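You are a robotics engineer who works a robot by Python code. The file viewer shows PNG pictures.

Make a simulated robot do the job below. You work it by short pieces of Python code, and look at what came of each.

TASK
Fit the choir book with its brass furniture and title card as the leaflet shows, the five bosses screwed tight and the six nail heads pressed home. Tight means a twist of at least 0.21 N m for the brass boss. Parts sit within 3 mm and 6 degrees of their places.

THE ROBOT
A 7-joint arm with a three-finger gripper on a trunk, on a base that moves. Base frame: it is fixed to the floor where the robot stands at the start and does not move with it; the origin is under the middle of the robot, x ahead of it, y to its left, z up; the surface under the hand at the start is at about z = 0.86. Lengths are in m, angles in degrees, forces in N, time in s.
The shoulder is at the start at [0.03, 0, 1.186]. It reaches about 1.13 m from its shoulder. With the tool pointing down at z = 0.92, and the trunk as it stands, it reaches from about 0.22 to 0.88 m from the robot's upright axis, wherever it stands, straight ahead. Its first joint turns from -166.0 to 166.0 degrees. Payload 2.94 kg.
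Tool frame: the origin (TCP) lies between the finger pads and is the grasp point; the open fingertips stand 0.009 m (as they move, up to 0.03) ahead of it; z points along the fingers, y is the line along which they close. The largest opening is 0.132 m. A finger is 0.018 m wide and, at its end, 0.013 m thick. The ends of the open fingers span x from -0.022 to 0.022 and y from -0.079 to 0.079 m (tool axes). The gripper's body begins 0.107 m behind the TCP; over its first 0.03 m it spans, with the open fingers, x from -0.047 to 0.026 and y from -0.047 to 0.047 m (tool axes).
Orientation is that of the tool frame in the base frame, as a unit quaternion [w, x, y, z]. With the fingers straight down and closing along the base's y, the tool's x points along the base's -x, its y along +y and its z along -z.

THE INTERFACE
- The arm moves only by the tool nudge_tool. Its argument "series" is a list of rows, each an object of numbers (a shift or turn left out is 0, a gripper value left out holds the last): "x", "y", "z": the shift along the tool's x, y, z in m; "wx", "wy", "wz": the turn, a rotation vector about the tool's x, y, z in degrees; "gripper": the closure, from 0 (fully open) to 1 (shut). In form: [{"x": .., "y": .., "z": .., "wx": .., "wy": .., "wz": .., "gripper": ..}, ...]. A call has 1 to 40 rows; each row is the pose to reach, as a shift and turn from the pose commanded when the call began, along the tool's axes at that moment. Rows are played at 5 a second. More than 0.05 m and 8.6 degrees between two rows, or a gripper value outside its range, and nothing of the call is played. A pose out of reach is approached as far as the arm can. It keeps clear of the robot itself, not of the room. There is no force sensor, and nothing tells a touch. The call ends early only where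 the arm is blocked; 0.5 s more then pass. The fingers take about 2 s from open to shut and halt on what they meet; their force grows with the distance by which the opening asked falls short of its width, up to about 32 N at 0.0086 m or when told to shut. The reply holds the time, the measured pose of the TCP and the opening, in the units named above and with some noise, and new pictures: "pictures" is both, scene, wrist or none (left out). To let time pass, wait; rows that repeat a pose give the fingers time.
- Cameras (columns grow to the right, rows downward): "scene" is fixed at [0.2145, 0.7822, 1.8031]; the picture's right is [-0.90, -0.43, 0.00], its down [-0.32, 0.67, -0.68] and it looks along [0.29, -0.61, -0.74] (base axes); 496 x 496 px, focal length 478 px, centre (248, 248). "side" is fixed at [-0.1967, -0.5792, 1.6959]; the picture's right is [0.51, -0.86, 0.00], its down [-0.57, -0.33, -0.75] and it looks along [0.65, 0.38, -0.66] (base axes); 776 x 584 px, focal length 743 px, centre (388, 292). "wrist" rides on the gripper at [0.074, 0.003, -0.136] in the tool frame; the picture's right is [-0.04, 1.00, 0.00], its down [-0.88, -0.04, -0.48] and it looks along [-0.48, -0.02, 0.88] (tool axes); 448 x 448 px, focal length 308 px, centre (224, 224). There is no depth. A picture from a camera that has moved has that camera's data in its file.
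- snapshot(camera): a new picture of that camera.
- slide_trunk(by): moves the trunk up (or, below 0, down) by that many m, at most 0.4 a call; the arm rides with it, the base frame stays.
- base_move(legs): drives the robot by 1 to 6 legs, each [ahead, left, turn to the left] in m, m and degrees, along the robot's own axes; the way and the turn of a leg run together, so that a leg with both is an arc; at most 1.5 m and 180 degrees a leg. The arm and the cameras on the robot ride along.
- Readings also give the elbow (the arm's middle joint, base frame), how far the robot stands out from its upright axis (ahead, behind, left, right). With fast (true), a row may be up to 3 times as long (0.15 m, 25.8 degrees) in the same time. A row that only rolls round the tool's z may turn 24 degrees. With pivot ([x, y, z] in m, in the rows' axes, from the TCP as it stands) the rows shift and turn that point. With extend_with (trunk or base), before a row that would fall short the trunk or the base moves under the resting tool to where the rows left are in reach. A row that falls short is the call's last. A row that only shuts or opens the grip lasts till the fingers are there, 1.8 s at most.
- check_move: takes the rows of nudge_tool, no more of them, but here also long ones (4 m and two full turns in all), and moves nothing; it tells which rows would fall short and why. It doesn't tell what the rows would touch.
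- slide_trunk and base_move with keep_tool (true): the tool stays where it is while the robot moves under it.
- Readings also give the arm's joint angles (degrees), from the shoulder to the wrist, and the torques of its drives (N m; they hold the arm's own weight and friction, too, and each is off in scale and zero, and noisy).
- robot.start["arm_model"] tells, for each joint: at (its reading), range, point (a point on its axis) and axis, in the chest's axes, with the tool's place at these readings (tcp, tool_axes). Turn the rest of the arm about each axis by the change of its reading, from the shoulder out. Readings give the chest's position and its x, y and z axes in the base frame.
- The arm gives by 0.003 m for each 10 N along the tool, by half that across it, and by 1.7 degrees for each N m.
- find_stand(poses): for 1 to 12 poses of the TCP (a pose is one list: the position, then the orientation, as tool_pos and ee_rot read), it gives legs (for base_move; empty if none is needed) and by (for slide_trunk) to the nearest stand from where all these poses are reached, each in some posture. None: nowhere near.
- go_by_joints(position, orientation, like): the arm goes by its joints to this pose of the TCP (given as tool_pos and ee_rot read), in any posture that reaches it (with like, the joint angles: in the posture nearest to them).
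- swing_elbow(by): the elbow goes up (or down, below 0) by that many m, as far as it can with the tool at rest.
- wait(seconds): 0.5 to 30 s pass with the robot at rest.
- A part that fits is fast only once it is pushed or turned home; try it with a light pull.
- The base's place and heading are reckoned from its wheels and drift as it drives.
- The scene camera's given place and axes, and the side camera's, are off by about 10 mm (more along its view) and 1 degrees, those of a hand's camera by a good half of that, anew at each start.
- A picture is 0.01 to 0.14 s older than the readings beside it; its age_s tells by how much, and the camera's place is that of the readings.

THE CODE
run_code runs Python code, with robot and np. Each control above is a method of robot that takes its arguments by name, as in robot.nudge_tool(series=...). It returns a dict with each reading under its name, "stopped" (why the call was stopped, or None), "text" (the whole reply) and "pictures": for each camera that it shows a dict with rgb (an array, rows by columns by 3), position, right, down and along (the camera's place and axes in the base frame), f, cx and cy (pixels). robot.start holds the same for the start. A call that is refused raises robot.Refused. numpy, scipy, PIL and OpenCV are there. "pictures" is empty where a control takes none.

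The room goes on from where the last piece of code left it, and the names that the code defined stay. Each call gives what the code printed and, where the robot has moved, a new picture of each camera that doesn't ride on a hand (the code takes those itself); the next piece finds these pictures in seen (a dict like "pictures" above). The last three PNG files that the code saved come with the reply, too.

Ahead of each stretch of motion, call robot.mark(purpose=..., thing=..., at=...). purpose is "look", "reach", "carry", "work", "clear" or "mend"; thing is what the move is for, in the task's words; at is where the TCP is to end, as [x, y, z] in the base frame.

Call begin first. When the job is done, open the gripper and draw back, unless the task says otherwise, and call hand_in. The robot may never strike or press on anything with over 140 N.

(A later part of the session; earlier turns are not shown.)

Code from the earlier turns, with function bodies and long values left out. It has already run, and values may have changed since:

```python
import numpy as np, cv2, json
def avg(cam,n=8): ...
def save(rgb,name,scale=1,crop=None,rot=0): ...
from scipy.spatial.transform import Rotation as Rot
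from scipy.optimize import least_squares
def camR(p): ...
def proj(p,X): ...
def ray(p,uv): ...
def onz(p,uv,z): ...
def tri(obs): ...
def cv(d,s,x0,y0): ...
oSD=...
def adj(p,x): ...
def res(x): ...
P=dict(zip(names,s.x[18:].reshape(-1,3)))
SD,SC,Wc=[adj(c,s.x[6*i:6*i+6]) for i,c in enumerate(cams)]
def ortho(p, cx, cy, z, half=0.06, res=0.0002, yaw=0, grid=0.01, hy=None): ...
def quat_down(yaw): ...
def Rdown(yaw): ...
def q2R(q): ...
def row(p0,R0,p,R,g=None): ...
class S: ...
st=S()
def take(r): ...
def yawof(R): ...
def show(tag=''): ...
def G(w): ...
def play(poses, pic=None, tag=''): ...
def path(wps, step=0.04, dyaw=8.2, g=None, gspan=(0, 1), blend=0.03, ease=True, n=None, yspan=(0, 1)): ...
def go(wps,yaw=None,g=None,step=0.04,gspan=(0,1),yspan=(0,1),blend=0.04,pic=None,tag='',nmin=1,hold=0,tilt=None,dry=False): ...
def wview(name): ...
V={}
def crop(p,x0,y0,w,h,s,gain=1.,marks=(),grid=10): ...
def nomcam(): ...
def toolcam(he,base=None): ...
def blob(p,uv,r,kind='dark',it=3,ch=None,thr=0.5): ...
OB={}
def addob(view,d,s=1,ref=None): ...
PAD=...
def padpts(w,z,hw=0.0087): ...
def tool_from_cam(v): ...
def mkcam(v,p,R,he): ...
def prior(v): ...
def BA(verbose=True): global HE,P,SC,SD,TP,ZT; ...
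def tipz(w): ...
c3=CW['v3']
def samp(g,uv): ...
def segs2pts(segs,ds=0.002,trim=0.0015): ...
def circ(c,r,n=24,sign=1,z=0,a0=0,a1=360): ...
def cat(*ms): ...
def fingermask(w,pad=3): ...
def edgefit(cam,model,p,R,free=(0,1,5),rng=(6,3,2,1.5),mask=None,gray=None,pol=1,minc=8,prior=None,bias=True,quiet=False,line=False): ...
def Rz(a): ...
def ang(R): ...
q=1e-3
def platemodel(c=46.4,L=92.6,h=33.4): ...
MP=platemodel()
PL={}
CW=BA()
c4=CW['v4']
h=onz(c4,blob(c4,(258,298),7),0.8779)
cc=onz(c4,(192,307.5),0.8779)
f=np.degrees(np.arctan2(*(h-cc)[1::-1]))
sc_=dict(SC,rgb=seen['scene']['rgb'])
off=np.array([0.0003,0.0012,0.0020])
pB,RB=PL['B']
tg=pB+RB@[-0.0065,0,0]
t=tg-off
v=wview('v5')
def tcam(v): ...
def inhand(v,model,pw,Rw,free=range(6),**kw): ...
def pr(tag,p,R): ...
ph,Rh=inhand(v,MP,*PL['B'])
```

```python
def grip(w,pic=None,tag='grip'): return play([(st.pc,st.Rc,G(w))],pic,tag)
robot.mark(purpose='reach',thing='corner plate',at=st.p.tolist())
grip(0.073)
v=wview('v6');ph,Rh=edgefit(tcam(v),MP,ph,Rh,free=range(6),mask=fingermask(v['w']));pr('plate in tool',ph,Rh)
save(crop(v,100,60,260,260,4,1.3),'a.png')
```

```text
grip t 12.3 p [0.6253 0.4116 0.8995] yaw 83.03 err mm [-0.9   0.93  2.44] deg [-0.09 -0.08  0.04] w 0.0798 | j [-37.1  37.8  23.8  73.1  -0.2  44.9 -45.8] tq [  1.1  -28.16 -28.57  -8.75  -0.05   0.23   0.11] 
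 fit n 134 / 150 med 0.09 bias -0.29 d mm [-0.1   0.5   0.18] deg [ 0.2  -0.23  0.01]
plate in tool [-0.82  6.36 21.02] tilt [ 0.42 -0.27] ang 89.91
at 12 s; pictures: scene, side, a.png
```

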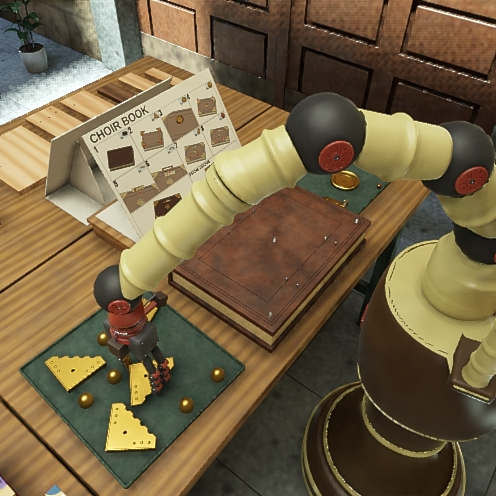

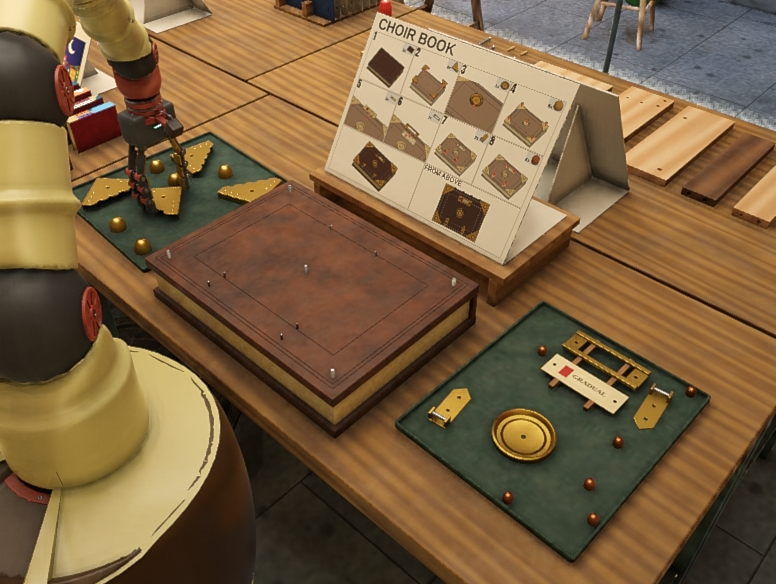

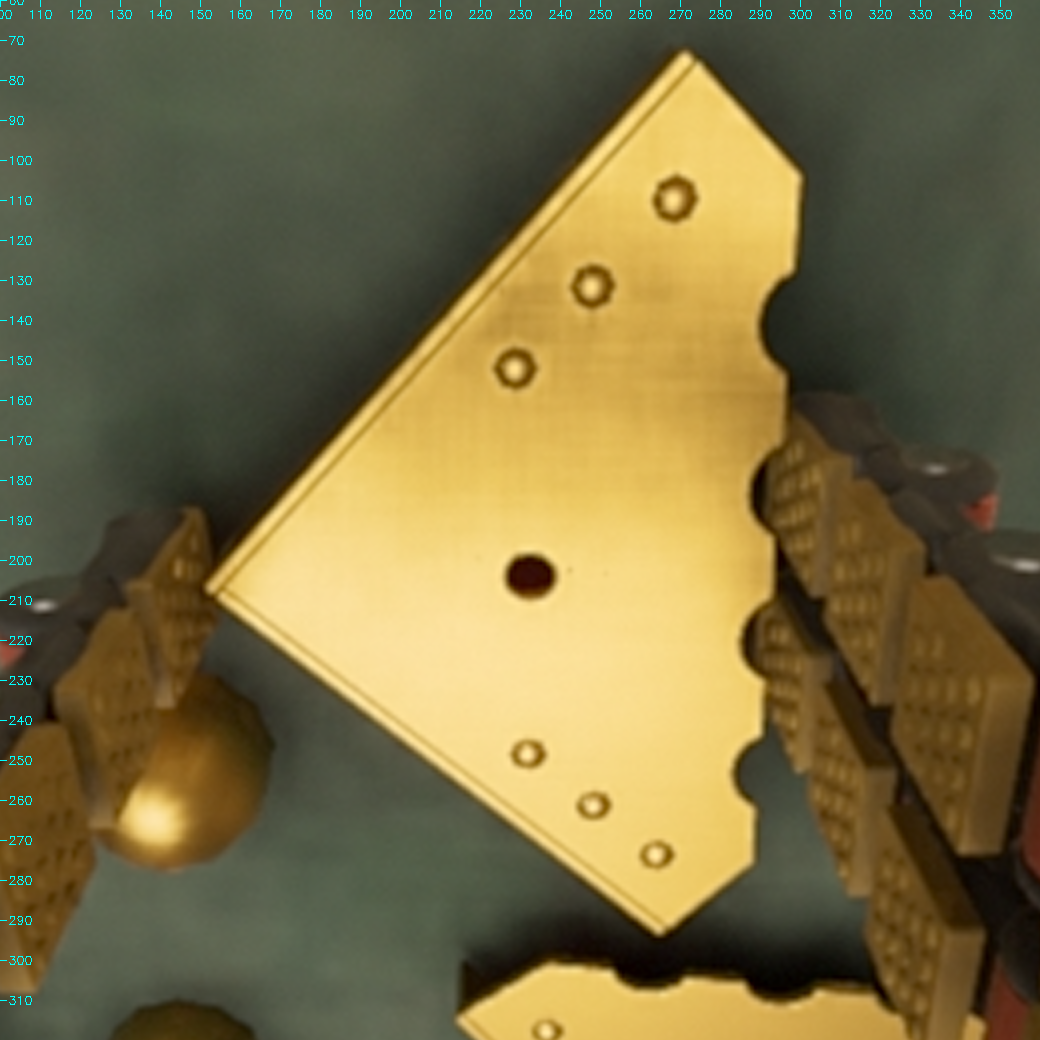

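```python
HB=(ph,Rh)
def bookframe():
    c=np.mean([P['i'+k] for k in('FL','FR','NL','NR')],0);d=P['iFL']-P['iFR']+P['iNL']-P['iNR'];return c,Rz(np.degrees(np.arctan2(d[1],d[0]))-90)
bp,bR=bookframe();print(bp,ang(bR))
for k in sorted(P):
    if k[0] in 'spbi': print(k,np.round((P[k]-bp)@bR*1000,1),end='; ')
print()
robot.mark(purpose='carry',thing='corner plate',at=[0.610,-0.229,0.969])
t=P['sFR']+bR@[-0.005,0.085,0];t[2]=1.02
go([st.pc+[0,0,0.125],t],yaw=ang(bR)+45,step=0.045,blend=0.05,yspan=(0.15,1))
v=wview('v7');ph,Rh=edgefit(tcam(v),MP,*HB,free=range(6),mask=fingermask(v['w']));pr('plate in tool',ph,Rh)
save(v['rgb'],'b.png',2)
```

```text
[ 0.5188 -0.01    0.9419] -12.14816856865144
bFL [158.4 219.3  -0.1]; bFR [ 157.8 -218.4   -0.1]; bNL [-159.6  217.    -0.1]; bNR [-158.1 -219.5   -0.1]; iFL [102. 162.   0.]; iFR [ 102.2 -161.9   -0. ]; iNL [-102.   161.8   -0. ]; iNR [-102.2 -162.     0. ]; pLi [-99.8  85.2   9.5]; pLo [-129.8   85.1    9.8]; pRi [-99.9 -84.7   8.6]; pRo [-129.6  -85.     9.8]; pTL [100.5  52.5   9.4]; pTR [100.7 -51.8   9.3]; sC [-4.7  0.2 12.6]; sFL [130.2 190.   13.7]; sFR [ 130.9 -190.1   12.5]; sNL [-129.8  189.7   13.7]; sNR [-129.2 -189.6   11.9]; 
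 t 16.6 p [ 0.6203 -0.1405  1.0215] yaw 32.77 err mm [ 0.6  -1.32  1.5 ] deg [ 0.22  0.06 -0.08] w 0.0798 | j [ 14.7  13.   27.1  93.7   0.3  46.1 -47.8] tq [  1.1  -21.51 -26.66  -9.14   0.1    0.16  -0.1 ] 
 fit n 134 / 150 med 0.09 bias -0.38 d mm [-0.03 -0.02  0.1 ] deg [ 0.19 -0.11  0.02]
plate in tool [-0.86  6.34 21.12] tilt [ 0.53 -0.08] ang 89.93
at 17 s; pictures: scene, side, b.png
```

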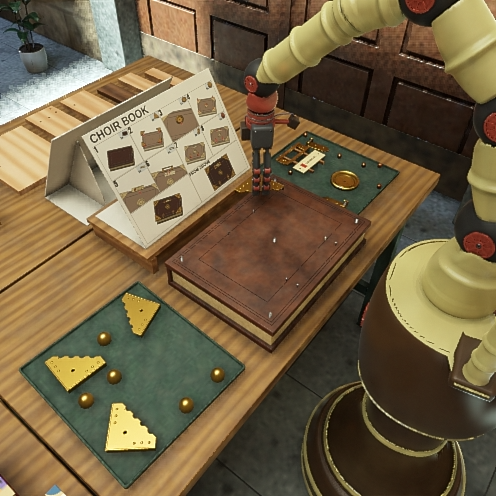

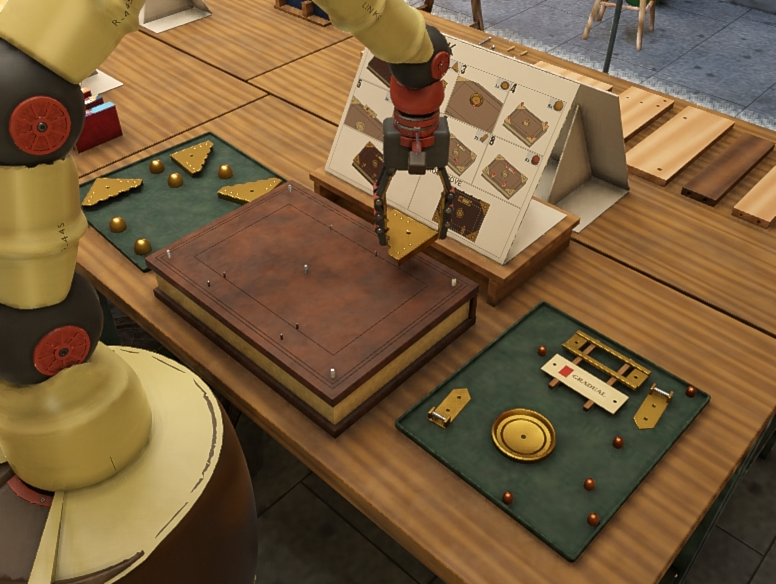

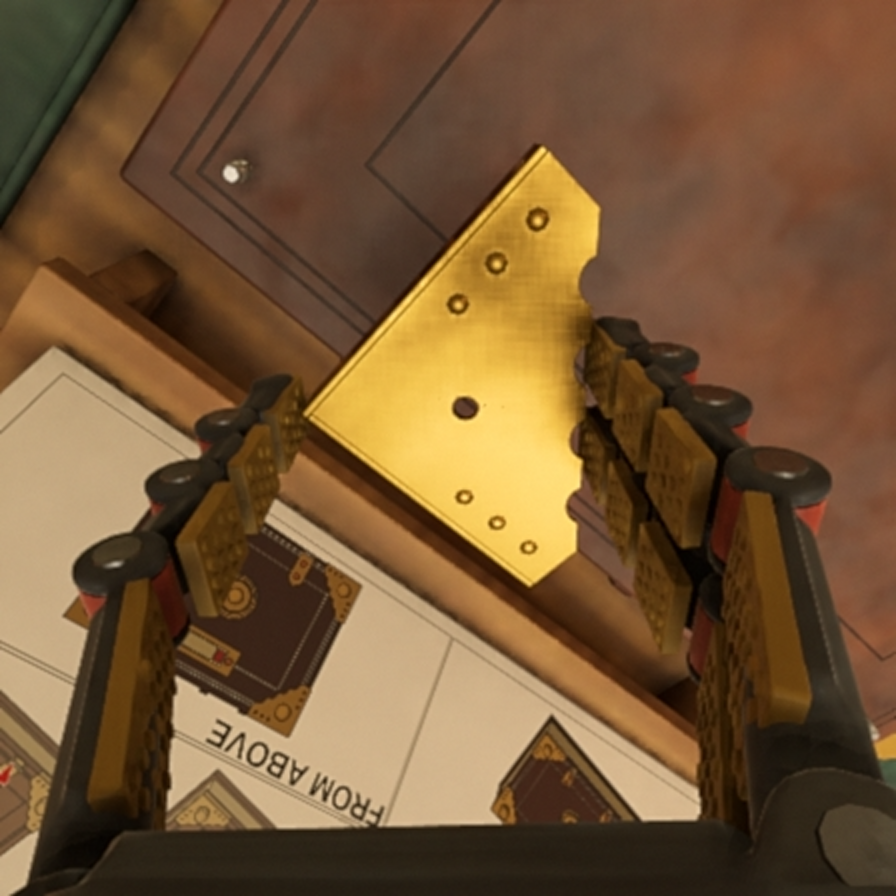

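```python
addob('v7',dict(sFR=(231,174),iFR=(368,166),bFR=(121,174)),2,7)
CW=BA();bp,bR=bookframe();print(bp,ang(bR))
c7=CW['v7'];cc=bp+bR@[0.12,-0.18,0]
im=ortho(c7,cc[0],cc[1],bp[2],0.05,0.0001,yaw=ang(bR));save(im,'a.png')
g=im[...,0]
pro=g[520:580].mean(0);ys=-0.18+0.05-(np.arange(1000)+.5)*1e-4
from scipy.signal import find_peaks
print('y lines',ys[find_peaks(-pro,prominence=8)[0]])
pro=g[:,220:280].mean(1);xs=0.12+0.05-(np.arange(1000)+.5)*1e-4
print('x lines',xs[find_peaks(-pro,prominence=8)[0]])
for k in('sFR','sFL','sC'): print(k,(P[k]-bp)@bR*1000)
```

```text
cost 27.78862517562018 HE [ 0.072   0.0046 -0.1349] [ 0.2016 -0.2555 -0.2433] sd [0.3653 0.3865 0.6326] [0.1073 0.1247 0.0932] tips [[0.1319, 0.009], [0.1178, 0.0153], [0.104, 0.0205]]
W0 rms 0.13 {} fit-cam [-0.6 -0.9 -0.1] fit-read [-0.5 -1.5  0.6] fit-cmd None
v1 rms 0.11 {} fit-cam [-0.4 -0.8 -0.1] fit-read [ 0.6  0.3 -0.1] fit-cmd [ 0.6  0.3 -0.1]
v2 rms 0.26 {'cC': [-0.2, -1.0]} fit-cam [-1.4  0.7 -0.5] fit-read [-0.2 -0.8 -0.1] fit-cmd [-0.5  0.4 -0.6]
v3 rms 0.09 {} fit-cam [ 0.2 -0.6  0. ] fit-read [-0.3  0.2  0.1] fit-cmd [0.1 2.5 1.4]
v4 rms 0.07 {} fit-cam [-0.   0.5 -0.5] fit-read [0.4 0.  0.8] fit-cmd [0.3 0.9 2.2]
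v7 rms 0.09 {} fit-cam [ 0.4  0.7 -0.7] fit-read [0.5 0.  0.7] fit-cmd [ 1.1 -1.3  2.2]
pad res [[[0.3, 0.4], [0.3, 0.6], [-0.2, 0.1], [-0.2, 0.2], [-0.7, -0.1], [-0.2, 0.2]], [[-0.0, 0.1], [-0.5, -0.1], [-0.0, 0.1], [0.5, -0.3], [-0.3, -0.1], [0.6, -0.4]], [[-0.4, 0.2], [-0.1, -0.3], [-0.1, 0.2], [0.3, -0.7], [0.5, 0.1], [0.6, -0.6]]]
[ 0.5184 -0.0101  0.9418] -12.183882797509385
y lines [-0.2006 -0.2066 -0.219 ]
x lines [0.165  0.1585 0.1464 0.1404 0.1023]
sFR [ 130.3885 -190.3646   13.0465]
sFL [130.2202 190.1473  13.6889]
sC [-4.6868  0.2516 12.4852]
at 17 s; pictures: a.png
```

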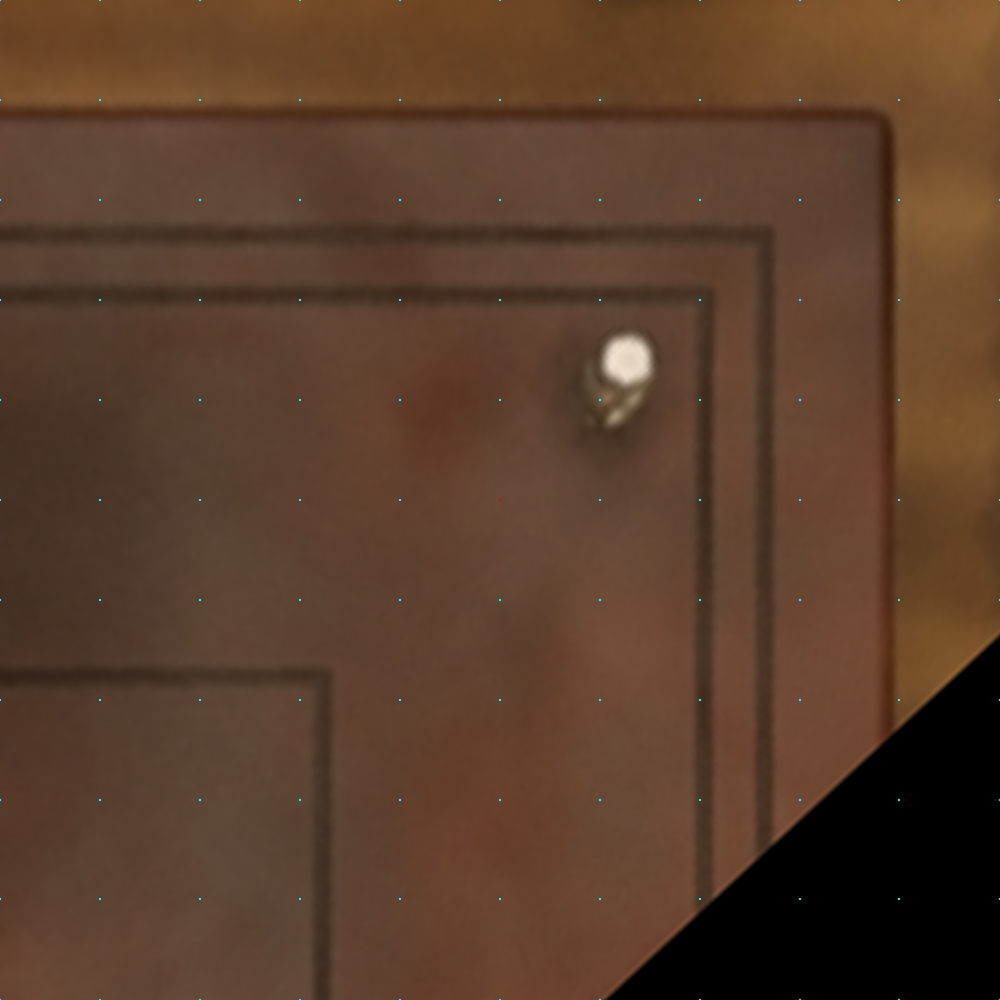

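```python
def rect(a,b): return [((a,-b),(a,b)),((a,b),(-a,b)),((-a,b),(-a,-b)),((-a,-b),(a,-b))]
MBK=segs2pts(rect(.102,.162)+rect(.140,.200)+rect(.146,.206),ds=0.002,trim=0.002)
STUD=dict(FL=(.13,.19),FR=(.13,-.19),NL=(-.13,.19),NR=(-.13,-.19),C=(-.005,0))
PIN=dict(TL=(.1,.052),TR=(.1,-.052),Li=(-.1,.085),Lo=(-.13,.085),Ri=(-.1,-.085),Ro=(-.13,-.085))
OCC=[]  # point sets in book frame that hide the lines
for k,s_ in list(STUD.items())+list(PIN.items()): OCC.append(np.array([[s_[0]+a,s_[1]+b,c] for a in(-.004,.004) for b in(-.004,.004) for c in(0,.014)]))
def hullmask(cam,sets,pad=3,shape=(448,448)):
    m=np.zeros(shape,np.uint8)
    for X in sets:
        if (((X-cam['position'])@camR(cam))[:,2]<0.02).any(): continue
        cv2.fillConvexPoly(m,cv2.convexHull(np.round(proj(cam,X)-.5).astype(np.int32)),1)
    return cv2.dilate(m,np.ones((2*pad+1,2*pad+1),np.uint8))>0
def armmask(w):
    tc=toolcam(HE);z=tipz(w);sets=[]
    for xc,sg in ((0,-1),(.013,1),(-.013,1)):
        sets.append(np.array([[xc+a*.0115,sg*y,c] for a in(-1,1) for y,c in((w/2,z-.062),(w/2+.022,z-.062),(.012,-.09),(.042,-.09))]))
    return hullmask(tc,sets)|fingermask(w)
PLATEHULL=np.array([[a,b,c] for a,b in((-.0467,0),(.0191,-.0658),(.0336,-.0513),(.0336,.0513),(.0191,.0658)) for c in(0.001,-.0145)])
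def regbook(v,held=None,quiet=False,sig=(.002,.002,.001,.0025,.0025,.005),pose=None):
    p,R=pose or prior(v);tc=tcam(v);p0=R.T@(bp-p);R0=R.T@bR
    m=armmask(v['w'])|hullmask(tc,[X@R0.T+p0 for X in OCC]+([] if held is None else [held]))
    X,N=MBK;ok=((X@R0.T+p0-tc['position'])@camR(tc))[:,2];ok=(ok>0.05)&(ok<0.45)
    pp,RR=edgefit(tc,(X[ok],N[ok]),p0,R0,free=range(6),rng=(4.5,2.5,1.5,1.2),mask=m,line=True,minc=4,bias=False,quiet=True,prior=None if sig is None else np.array(sig)*np.array([50,50,50,1,1,1]))
    Rt=bR@RR.T;pt=bp-Rt@pp
    if not quiet: print(' reg',v['name'],'n',sum(d[2][0]>0 for d in st.dbg),'tool',pt,'-prior',np.round((pt-p)*1000,2),np.round(Rot.from_matrix(Rt@R.T).as_rotvec(degrees=True),2),'-cmd',None if v['pc'] is None else (np.round((pt-v['pc'])*1000,2),np.round(Rot.from_matrix(Rt@v['Rc'].T).as_rotvec(degrees=True),2)))
    return pt,Rt
cams_={}
for k in ('W0','v1','v2','v7'):
    pt,Rt=regbook(V[k],PLATEHULL@Rh.T+ph if k=='v7' else None);cams_[k]=mkcam(V[k],pt,Rt,HE)
    regbook(V[k],PLATEHULL@Rh.T+ph if k=='v7' else None,sig=None)
save(crop(V['v7'],0,0,448,448,2.5,1,st.dbg),'a.png')
for k in ('sFR','sC','pTR'):
    ob=[(cams_[v],OB[v][k]) for v in cams_ if k in OB[v]];print(k,(tri(ob)-bp)@bR*1000,(tri(ob+[(SD,oSD[k])])-bp)@bR*1000)
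print((onz(cams_['v7'],OB['v7']['sFR'],bp[2]+.013)-bp)@bR*1000,(onz(cams_['v2'],OB['v2']['sC'],bp[2]+.013)-bp)@bR*1000,(onz(cams_['v2'],OB['v2']['sNL'],bp[2]+.013)-bp)@bR*1000,(onz(cams_['v2'],OB['v2']['sFL'],bp[2]+.013)-bp)@bR*1000)
```

```text
reg W0 n 463 tool [ 0.4976 -0.2289  1.2216] -prior [-0.63 -0.87 -0.62] [-0.   -0.   -0.02] -cmd None
 reg W0 n 463 tool [ 0.4969 -0.2289  1.2215] -prior [-1.39 -0.84 -0.72] [-0.   -0.15 -0.03] -cmd None
 reg v1 n 515 tool [ 0.5468 -0.2292  1.222 ] -prior [ 0.06 -0.06 -1.3 ] [ 0.05 -0.01  0.04] -cmd (array([ 0.6 ,  0.45, -1.31]), array([ 0.12, -0.02,  0.04]))
 reg v1 n 514 tool [ 0.5469 -0.23    1.2218] -prior [ 0.18 -0.85 -1.47] [0.22 0.01 0.06] -cmd (array([ 0.71, -0.34, -1.48]), array([0.28, 0.  , 0.06]))
 reg v2 n 1000 tool [0.5348 0.0306 1.1487] -prior [-0.49  0.15 -1.  ] [-0.08  0.18 -0.  ] -cmd (array([-0.23,  0.63, -1.32]), array([-0.33,  0.24, -0.  ]))
 reg v2 n 1000 tool [0.5348 0.0306 1.1487] -prior [-0.48  0.14 -1.01] [-0.07  0.19 -0.  ] -cmd (array([-0.22,  0.62, -1.33]), array([-0.33,  0.24, -0.  ]))
 reg v7 n 187 tool [ 0.6206 -0.14    1.0209] -prior [ 0.22  0.79 -1.27] [ 0.05 -0.09  0.06] -cmd (array([ 0.87, -0.84,  0.91]), array([ 0.21, -0.05,  0.01]))
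 reg v7 n 186 tool [ 0.6198 -0.14    1.0208] -prior [-0.55  0.83 -1.36] [-0.02 -0.65  0.06] -cmd (array([ 0.1 , -0.8 ,  0.81]), array([ 0.13, -0.61,  0.01]))
sFR [ 130.0506 -189.8458   12.734 ] [ 130.1302 -189.9654   12.9664]
sC [-5.0435  0.0425 12.64  ] [-5.0595 -0.0987 13.1762]
pTR [100.1837 -51.8435   9.5429] [100.2693 -51.8084   9.246 ]
[ 129.7724 -189.7039   13.    ] [-4.9667  0.0575 13.    ] [-129.9744  189.9235   13.    ] [129.9665 190.0632  13.    ]
at 17 s; pictures: a.png
```

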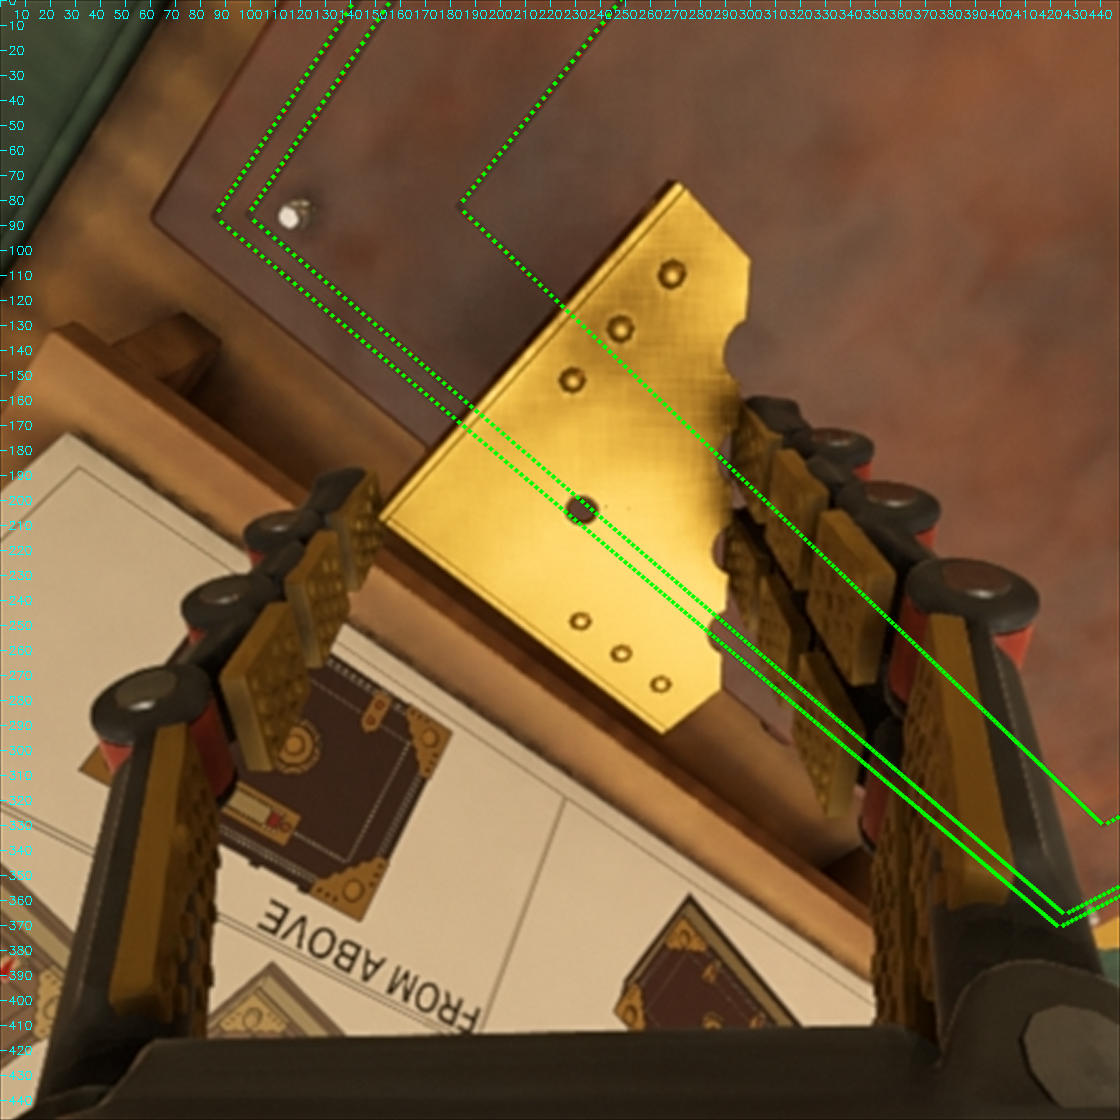

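```python
bp[2]+=0.001
def partinbook(tp,H): 
    p=tp[0]+tp[1]@H[0];R=tp[1]@H[1];return bR.T@(p-bp),bR.T@R
def wrap(a): return (a+180)%360-180
def cmd_for(tp,H,tgt,tyaw=None):
    # command that takes the held part from its present pose to tgt (book frame)
    pb,Rb_=partinbook(tp,H);dy=0 if tyaw is None else wrap(tyaw-ang(Rb_))
    lever=tp[1]@H[0]
    pt=bp+bR@np.array(tgt)-Rz(dy)@lever
    return st.pc+(pt-tp[0]),st.yaw+dy
def look(name,model,H,hull,free=range(6),**kw):
    v=wview(name);H=edgefit(tcam(v),model,*H,free=free,mask=fingermask(v['w']),**kw);st.dbg1=st.dbg
    tp=regbook(v,hull@H[1].T+H[0]);pb,Rb_=partinbook(tp,H);pr(' in tool',*H);pr(' in book',pb,Rb_)
    return v,H,tp
H=(ph,Rh);tp=regbook(V['v7'],PLATEHULL@Rh.T+ph)
t,yw=cmd_for(tp,H,[.13,-.19,.018],135)
go([t+[0,0,0.03],t],yaw=yw,step=0.03,blend=0.025)
v,H,tp=look('v8',MP,H,PLATEHULL)
save(crop(v,0,0,448,448,2.5,1,st.dbg),'a.png');save(crop(v,205,175,56,56,12,1.3),'b.png')
```

```text
reg v7 n 188 tool [ 0.6206 -0.14    1.0219] -prior [ 0.21  0.77 -0.33] [ 0.06 -0.1   0.06] -cmd (array([ 0.86, -0.86,  1.85]), array([ 0.21, -0.07,  0.01]))
 t 18.0 p [ 0.6065 -0.2288  0.9804] yaw 32.88 err mm [-0.74 -0.51  0.34] deg [0.   0.   0.15] w 0.0798 | j [ 23.6  17.4  28.4  91.    0.1  42.9 -56.6] tq [  1.2  -23.2  -27.03  -8.8   -0.03   0.1    0.04] 
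 fit n 134 / 150 med 0.08 bias -0.47 d mm [ 0.08  0.08 -0.05] deg [ 0.18 -0.02  0.04]
 reg v8 n 97 tool [ 0.6078 -0.2288  0.9801] -prior [ 1.11 -0.44 -1.03] [0.   0.   0.03] -cmd (array([ 0.59, -0.51,  0.02]), array([-0.04, -0.04,  0.12]))
 in tool [-0.77  6.42 21.07] tilt [0.54 0.11] ang 89.97
 in book [ 129.54 -189.82   16.19] tilt [-0.5  -0.27] ang 135.07
at 18 s; pictures: scene, side, a.png, b.png
```

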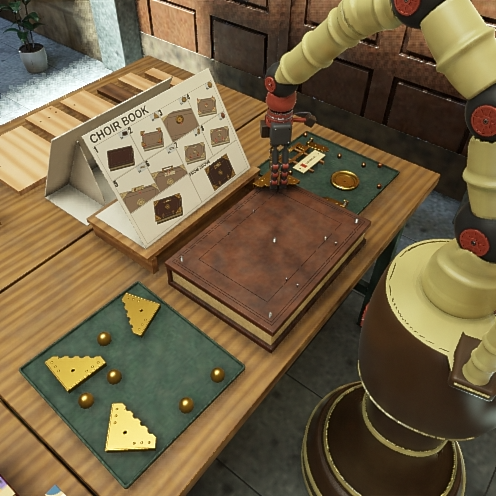

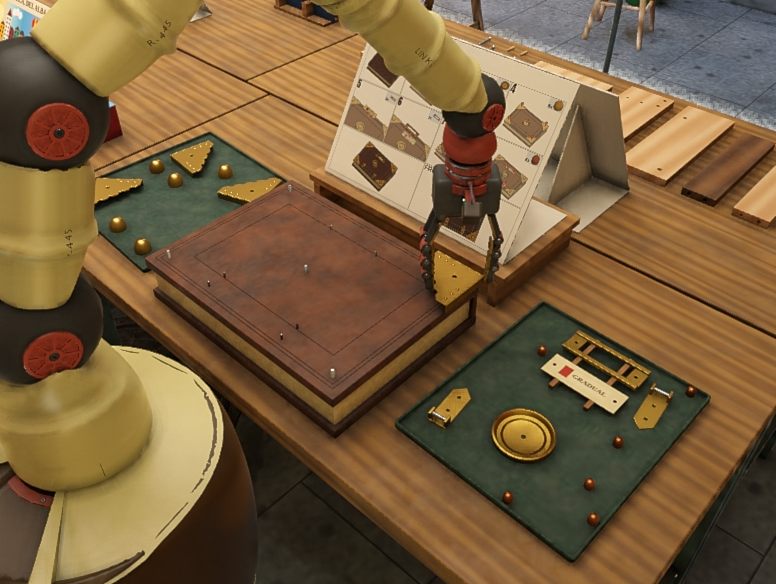

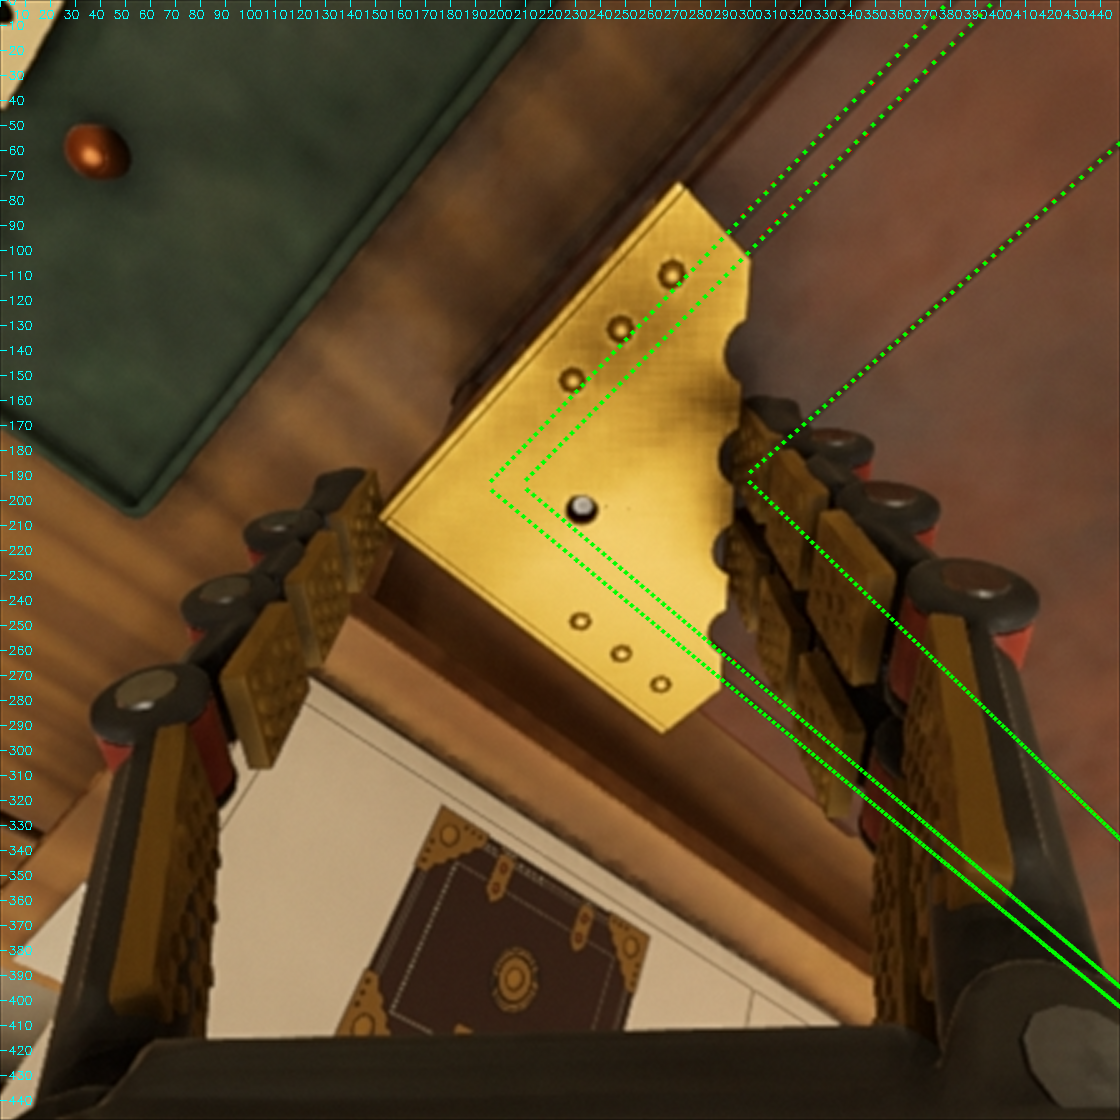

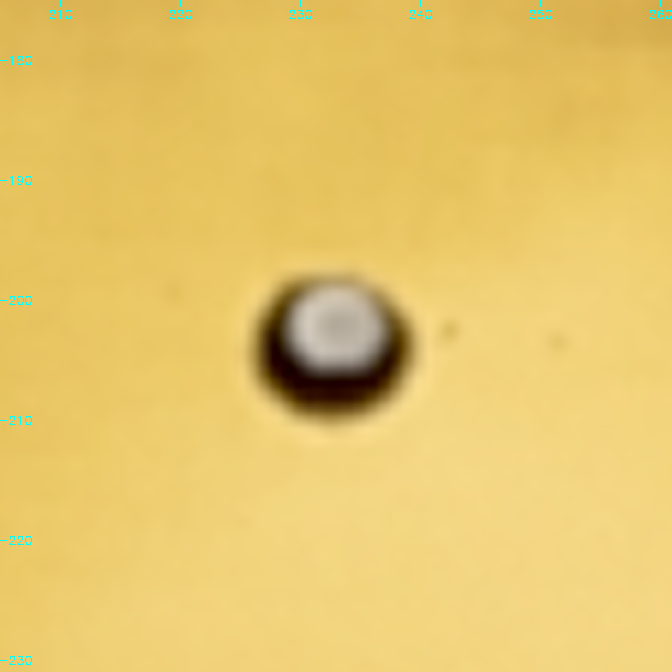

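```python
def studfix(v,tp,xy,z=0.013,r=6,uv=None):
    c=mkcam(v,*tp,HE);u0=proj(c,bp+bR@[xy[0],xy[1],z])
    u=blob(v,u0,r,'bright',thr=.55) if uv is None else np.array(uv)
    e=onz(c,u,bp[2]+z)-(bp+bR@[xy[0],xy[1],z]);print(' stud seen',u,'pred',u0,'shift (book) mm',np.round(e@bR*1000,2))
    return (tp[0]-e,tp[1])
tp=studfix(v,tp,STUD['FR'],uv=(233.1,202.1));pr('in book',*partinbook(tp,H))
t,yw=cmd_for(tp,H,[.13,-.19,.0056],135)
go([t],yaw=yw,step=0.004)
v,H,tp=look('v9',MP,H,PLATEHULL)
save(crop(v,100,50,260,260,4,1.2),'a.png')
```

```text
stud seen [233.1 202.1] pred [232.3619 202.124 ] shift (book) mm [-0.3  0.3  0. ]
in book [ 129.84 -190.12   16.19] tilt [-0.5  -0.27] ang 135.07
 t 18.9 p [ 0.6072 -0.2271  0.9708] yaw 32.88 err mm [-0.22  1.12  1.33] deg [0.11 0.03 0.22] w 0.0798 | j [ 23.5  18.1  28.8  90.8   0.2  42.  -56.4] tq [  0.56 -21.97 -26.23  -8.43   0.14   0.38  -0.15] 
 fit n 129 / 150 med 0.06 bias -0.83 d mm [ 0.24 -0.18 -1.07] deg [-0.87  0.59 -0.08]
 reg v9 n 95 tool [ 0.6083 -0.2276  0.9703] -prior [ 1.03 -0.2  -1.3 ] [0.   0.   0.01] -cmd (array([0.93, 0.59, 0.86]), array([0.12, 0.03, 0.16]))
 in tool [-0.53  6.24 20.  ] tilt [-0.05 -0.77] ang 89.89
 in book [ 129.72 -188.81    7.53] tilt [ 0.63 -0.61] ang 135.11
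at 19 s; pictures: scene, side, a.png
```

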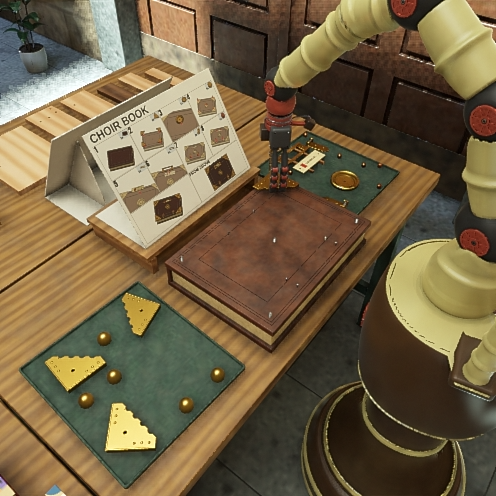

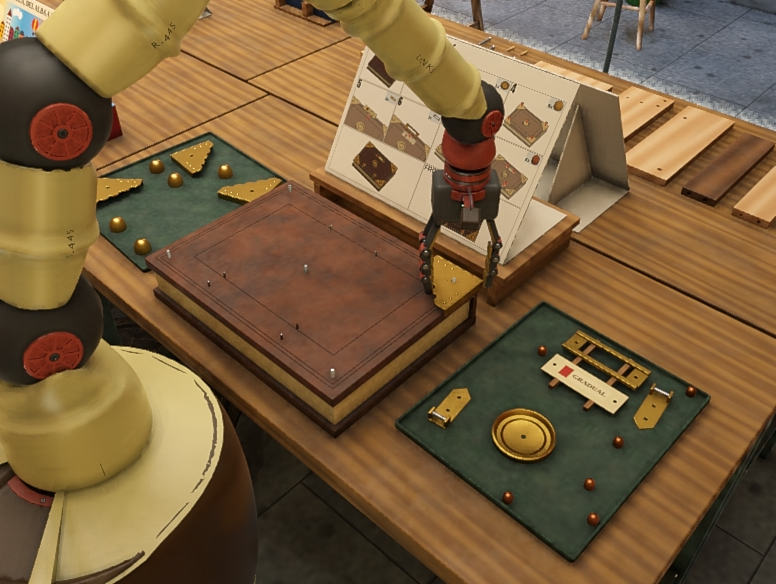

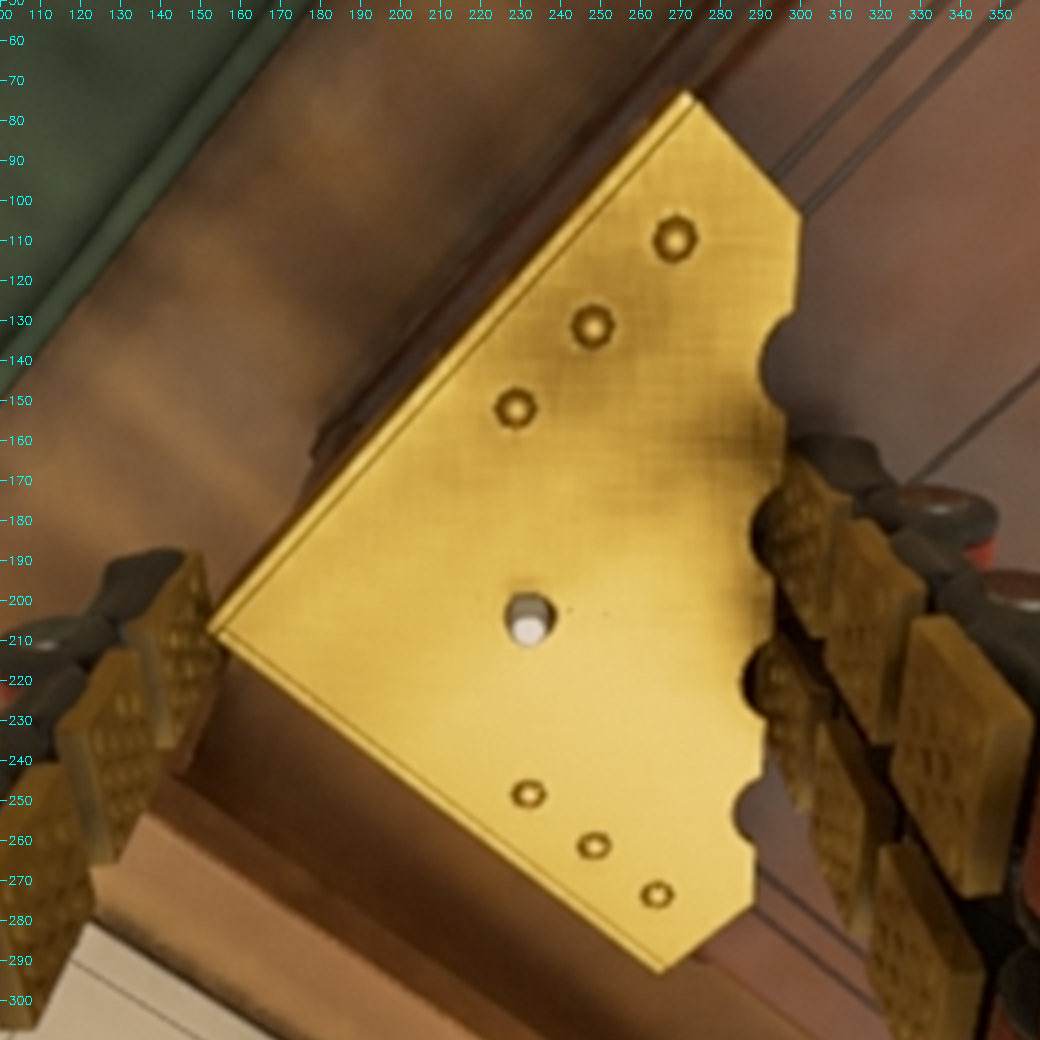

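```python
p1=st.pc+[0,0,-0.0013]
robot.mark(purpose='clear',thing='corner plate',at=(st.p+[0,0,0.05]).tolist())
play([(p1,st.Rc,st.g),(p1,st.Rc,st.g),(p1,st.Rc,G(0.098))])
v=wview('v10')
save(crop(v,100,50,260,260,4,1.2),'a.png')
MPo=(MP[0][:-16],MP[1][:-16])
H2=edgefit(tcam(v),MPo,H[0]+[0,0,.004],H[1],free=range(6),mask=fingermask(v['w']),bias=False);pr('tool',*H2)
tp=regbook(v,PLATEHULL@H2[1].T+H2[0]);tp=studfix(v,tp,STUD['FR'],r=4);pr('book',*partinbook(tp,H2))
H1=edgefit(tcam(V['v9']),MPo,H[0],H[1],free=range(6),mask=fingermask(0.08),bias=False);pr('tool before',*H1)
save(crop(seen['side'],400,240,100,80,10,1.2),'b.png')
```

```text
t 20.2 p [ 0.6071 -0.228   0.9698] yaw 32.77 err mm [-0.32  0.22  1.63] deg [-0.11 -0.03  0.11] w 0.098 | j [ 23.5  18.1  29.   90.9   0.   41.6 -56.2] tq [  0.51 -22.65 -25.96  -8.11  -0.06   0.1    0.  ] 
 fit n 134 / 134 med 0.09 bias 0.00 d mm [-1.04 -0.4   1.05] deg [ 1.46 -0.94  0.26]
tool [-1.58  5.84 25.05] tilt [0.88 0.7 ] ang 90.15
 reg v10 n 92 tool [ 0.6084 -0.2276  0.968 ] -prior [ 1.48  0.46 -1.55] [-0.    0.01  0.13] -cmd (array([ 0.93,  0.66, -0.19]), array([-0.09, -0.02,  0.2 ]))
 stud seen [231.7504 210.2621] pred [231.3235 209.7977] shift (book) mm [0.04 0.35 0.  ]
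book [ 130.72 -188.71    0.11] tilt [-1.15 -0.05] ang 134.90
 fit n 118 / 134 med 0.06 bias 0.00 d mm [-0.6   0.4   2.31] deg [ 1.43 -1.03  0.16]
tool before [-1.13  6.64 22.32] tilt [0.98 0.67] ang 90.05
at 20 s; pictures: scene, side, a.png, b.png
```

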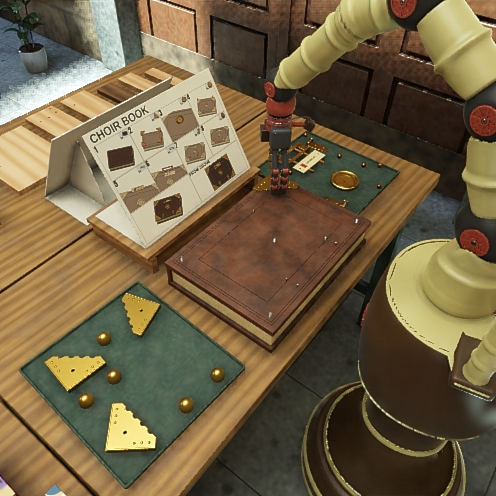

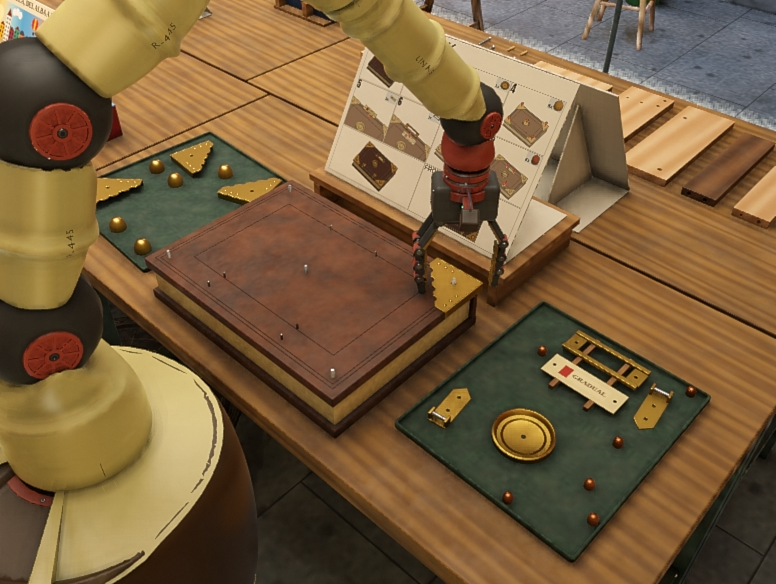

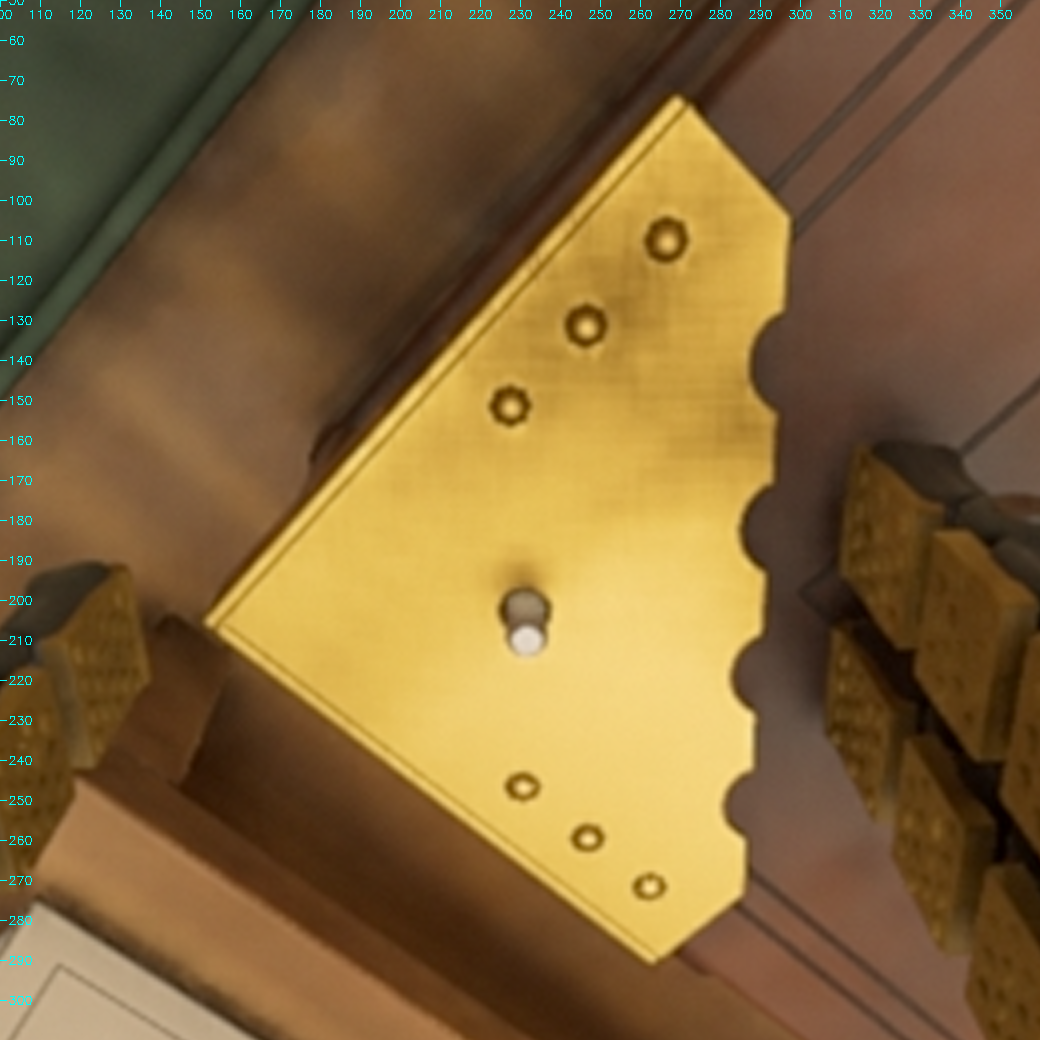

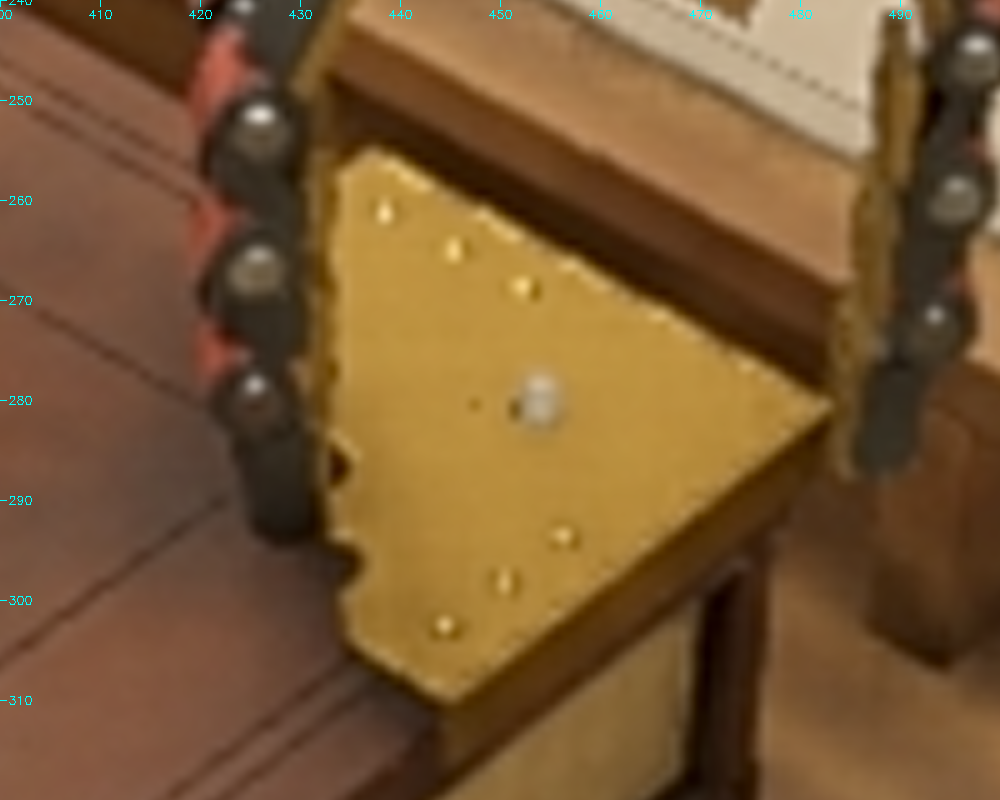

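```python
def platehull_book(k,f): return PLATEHULL@Rz(f).T+[*STUD[k],.0025]
OCC.append(platehull_book('FR',135))
pA,RA=PL['A'];tg=pA+RA@[-0.0065,0,0];tg[2]=0.899
robot.mark(purpose='reach',thing='corner plate',at=tg.tolist())
t=tg-[0.0003,0.001,0.002]
go([st.pc+[0,0,0.06],[t[0]-0.01,t[1]-0.02,1.03],t+[0,0,0.04]],yaw=ang(RA)-90,step=0.048,blend=0.045,yspan=(0.06,0.9))
v=wview('v11');save(v['rgb'],'b.png',2)
HA=inhand(v,MP,*PL['A']);pr('tool',*HA)
```

```text
t 24.5 p [0.7216 0.2736 0.9357] yaw -40.13 err mm [ 1.14  1.35 -1.3 ] deg [-0.15 -0.07 -0.07] w 0.098 | j [-23.   36.4  23.2  70.3  -0.1  49.8  63.2] tq [  1.79 -28.92 -29.22  -9.16  -0.05  -0.07  -0.11] 
 fit n 150 / 150 med 0.07 bias -0.26 d mm [-0.2  -1.07 -0.13] deg [ 0.09 -0.44 -0.03]
tool [ 0.55  4.77 59.08] tilt [0.31 0.01] ang 89.94
at 25 s; pictures: scene, side, b.png
```

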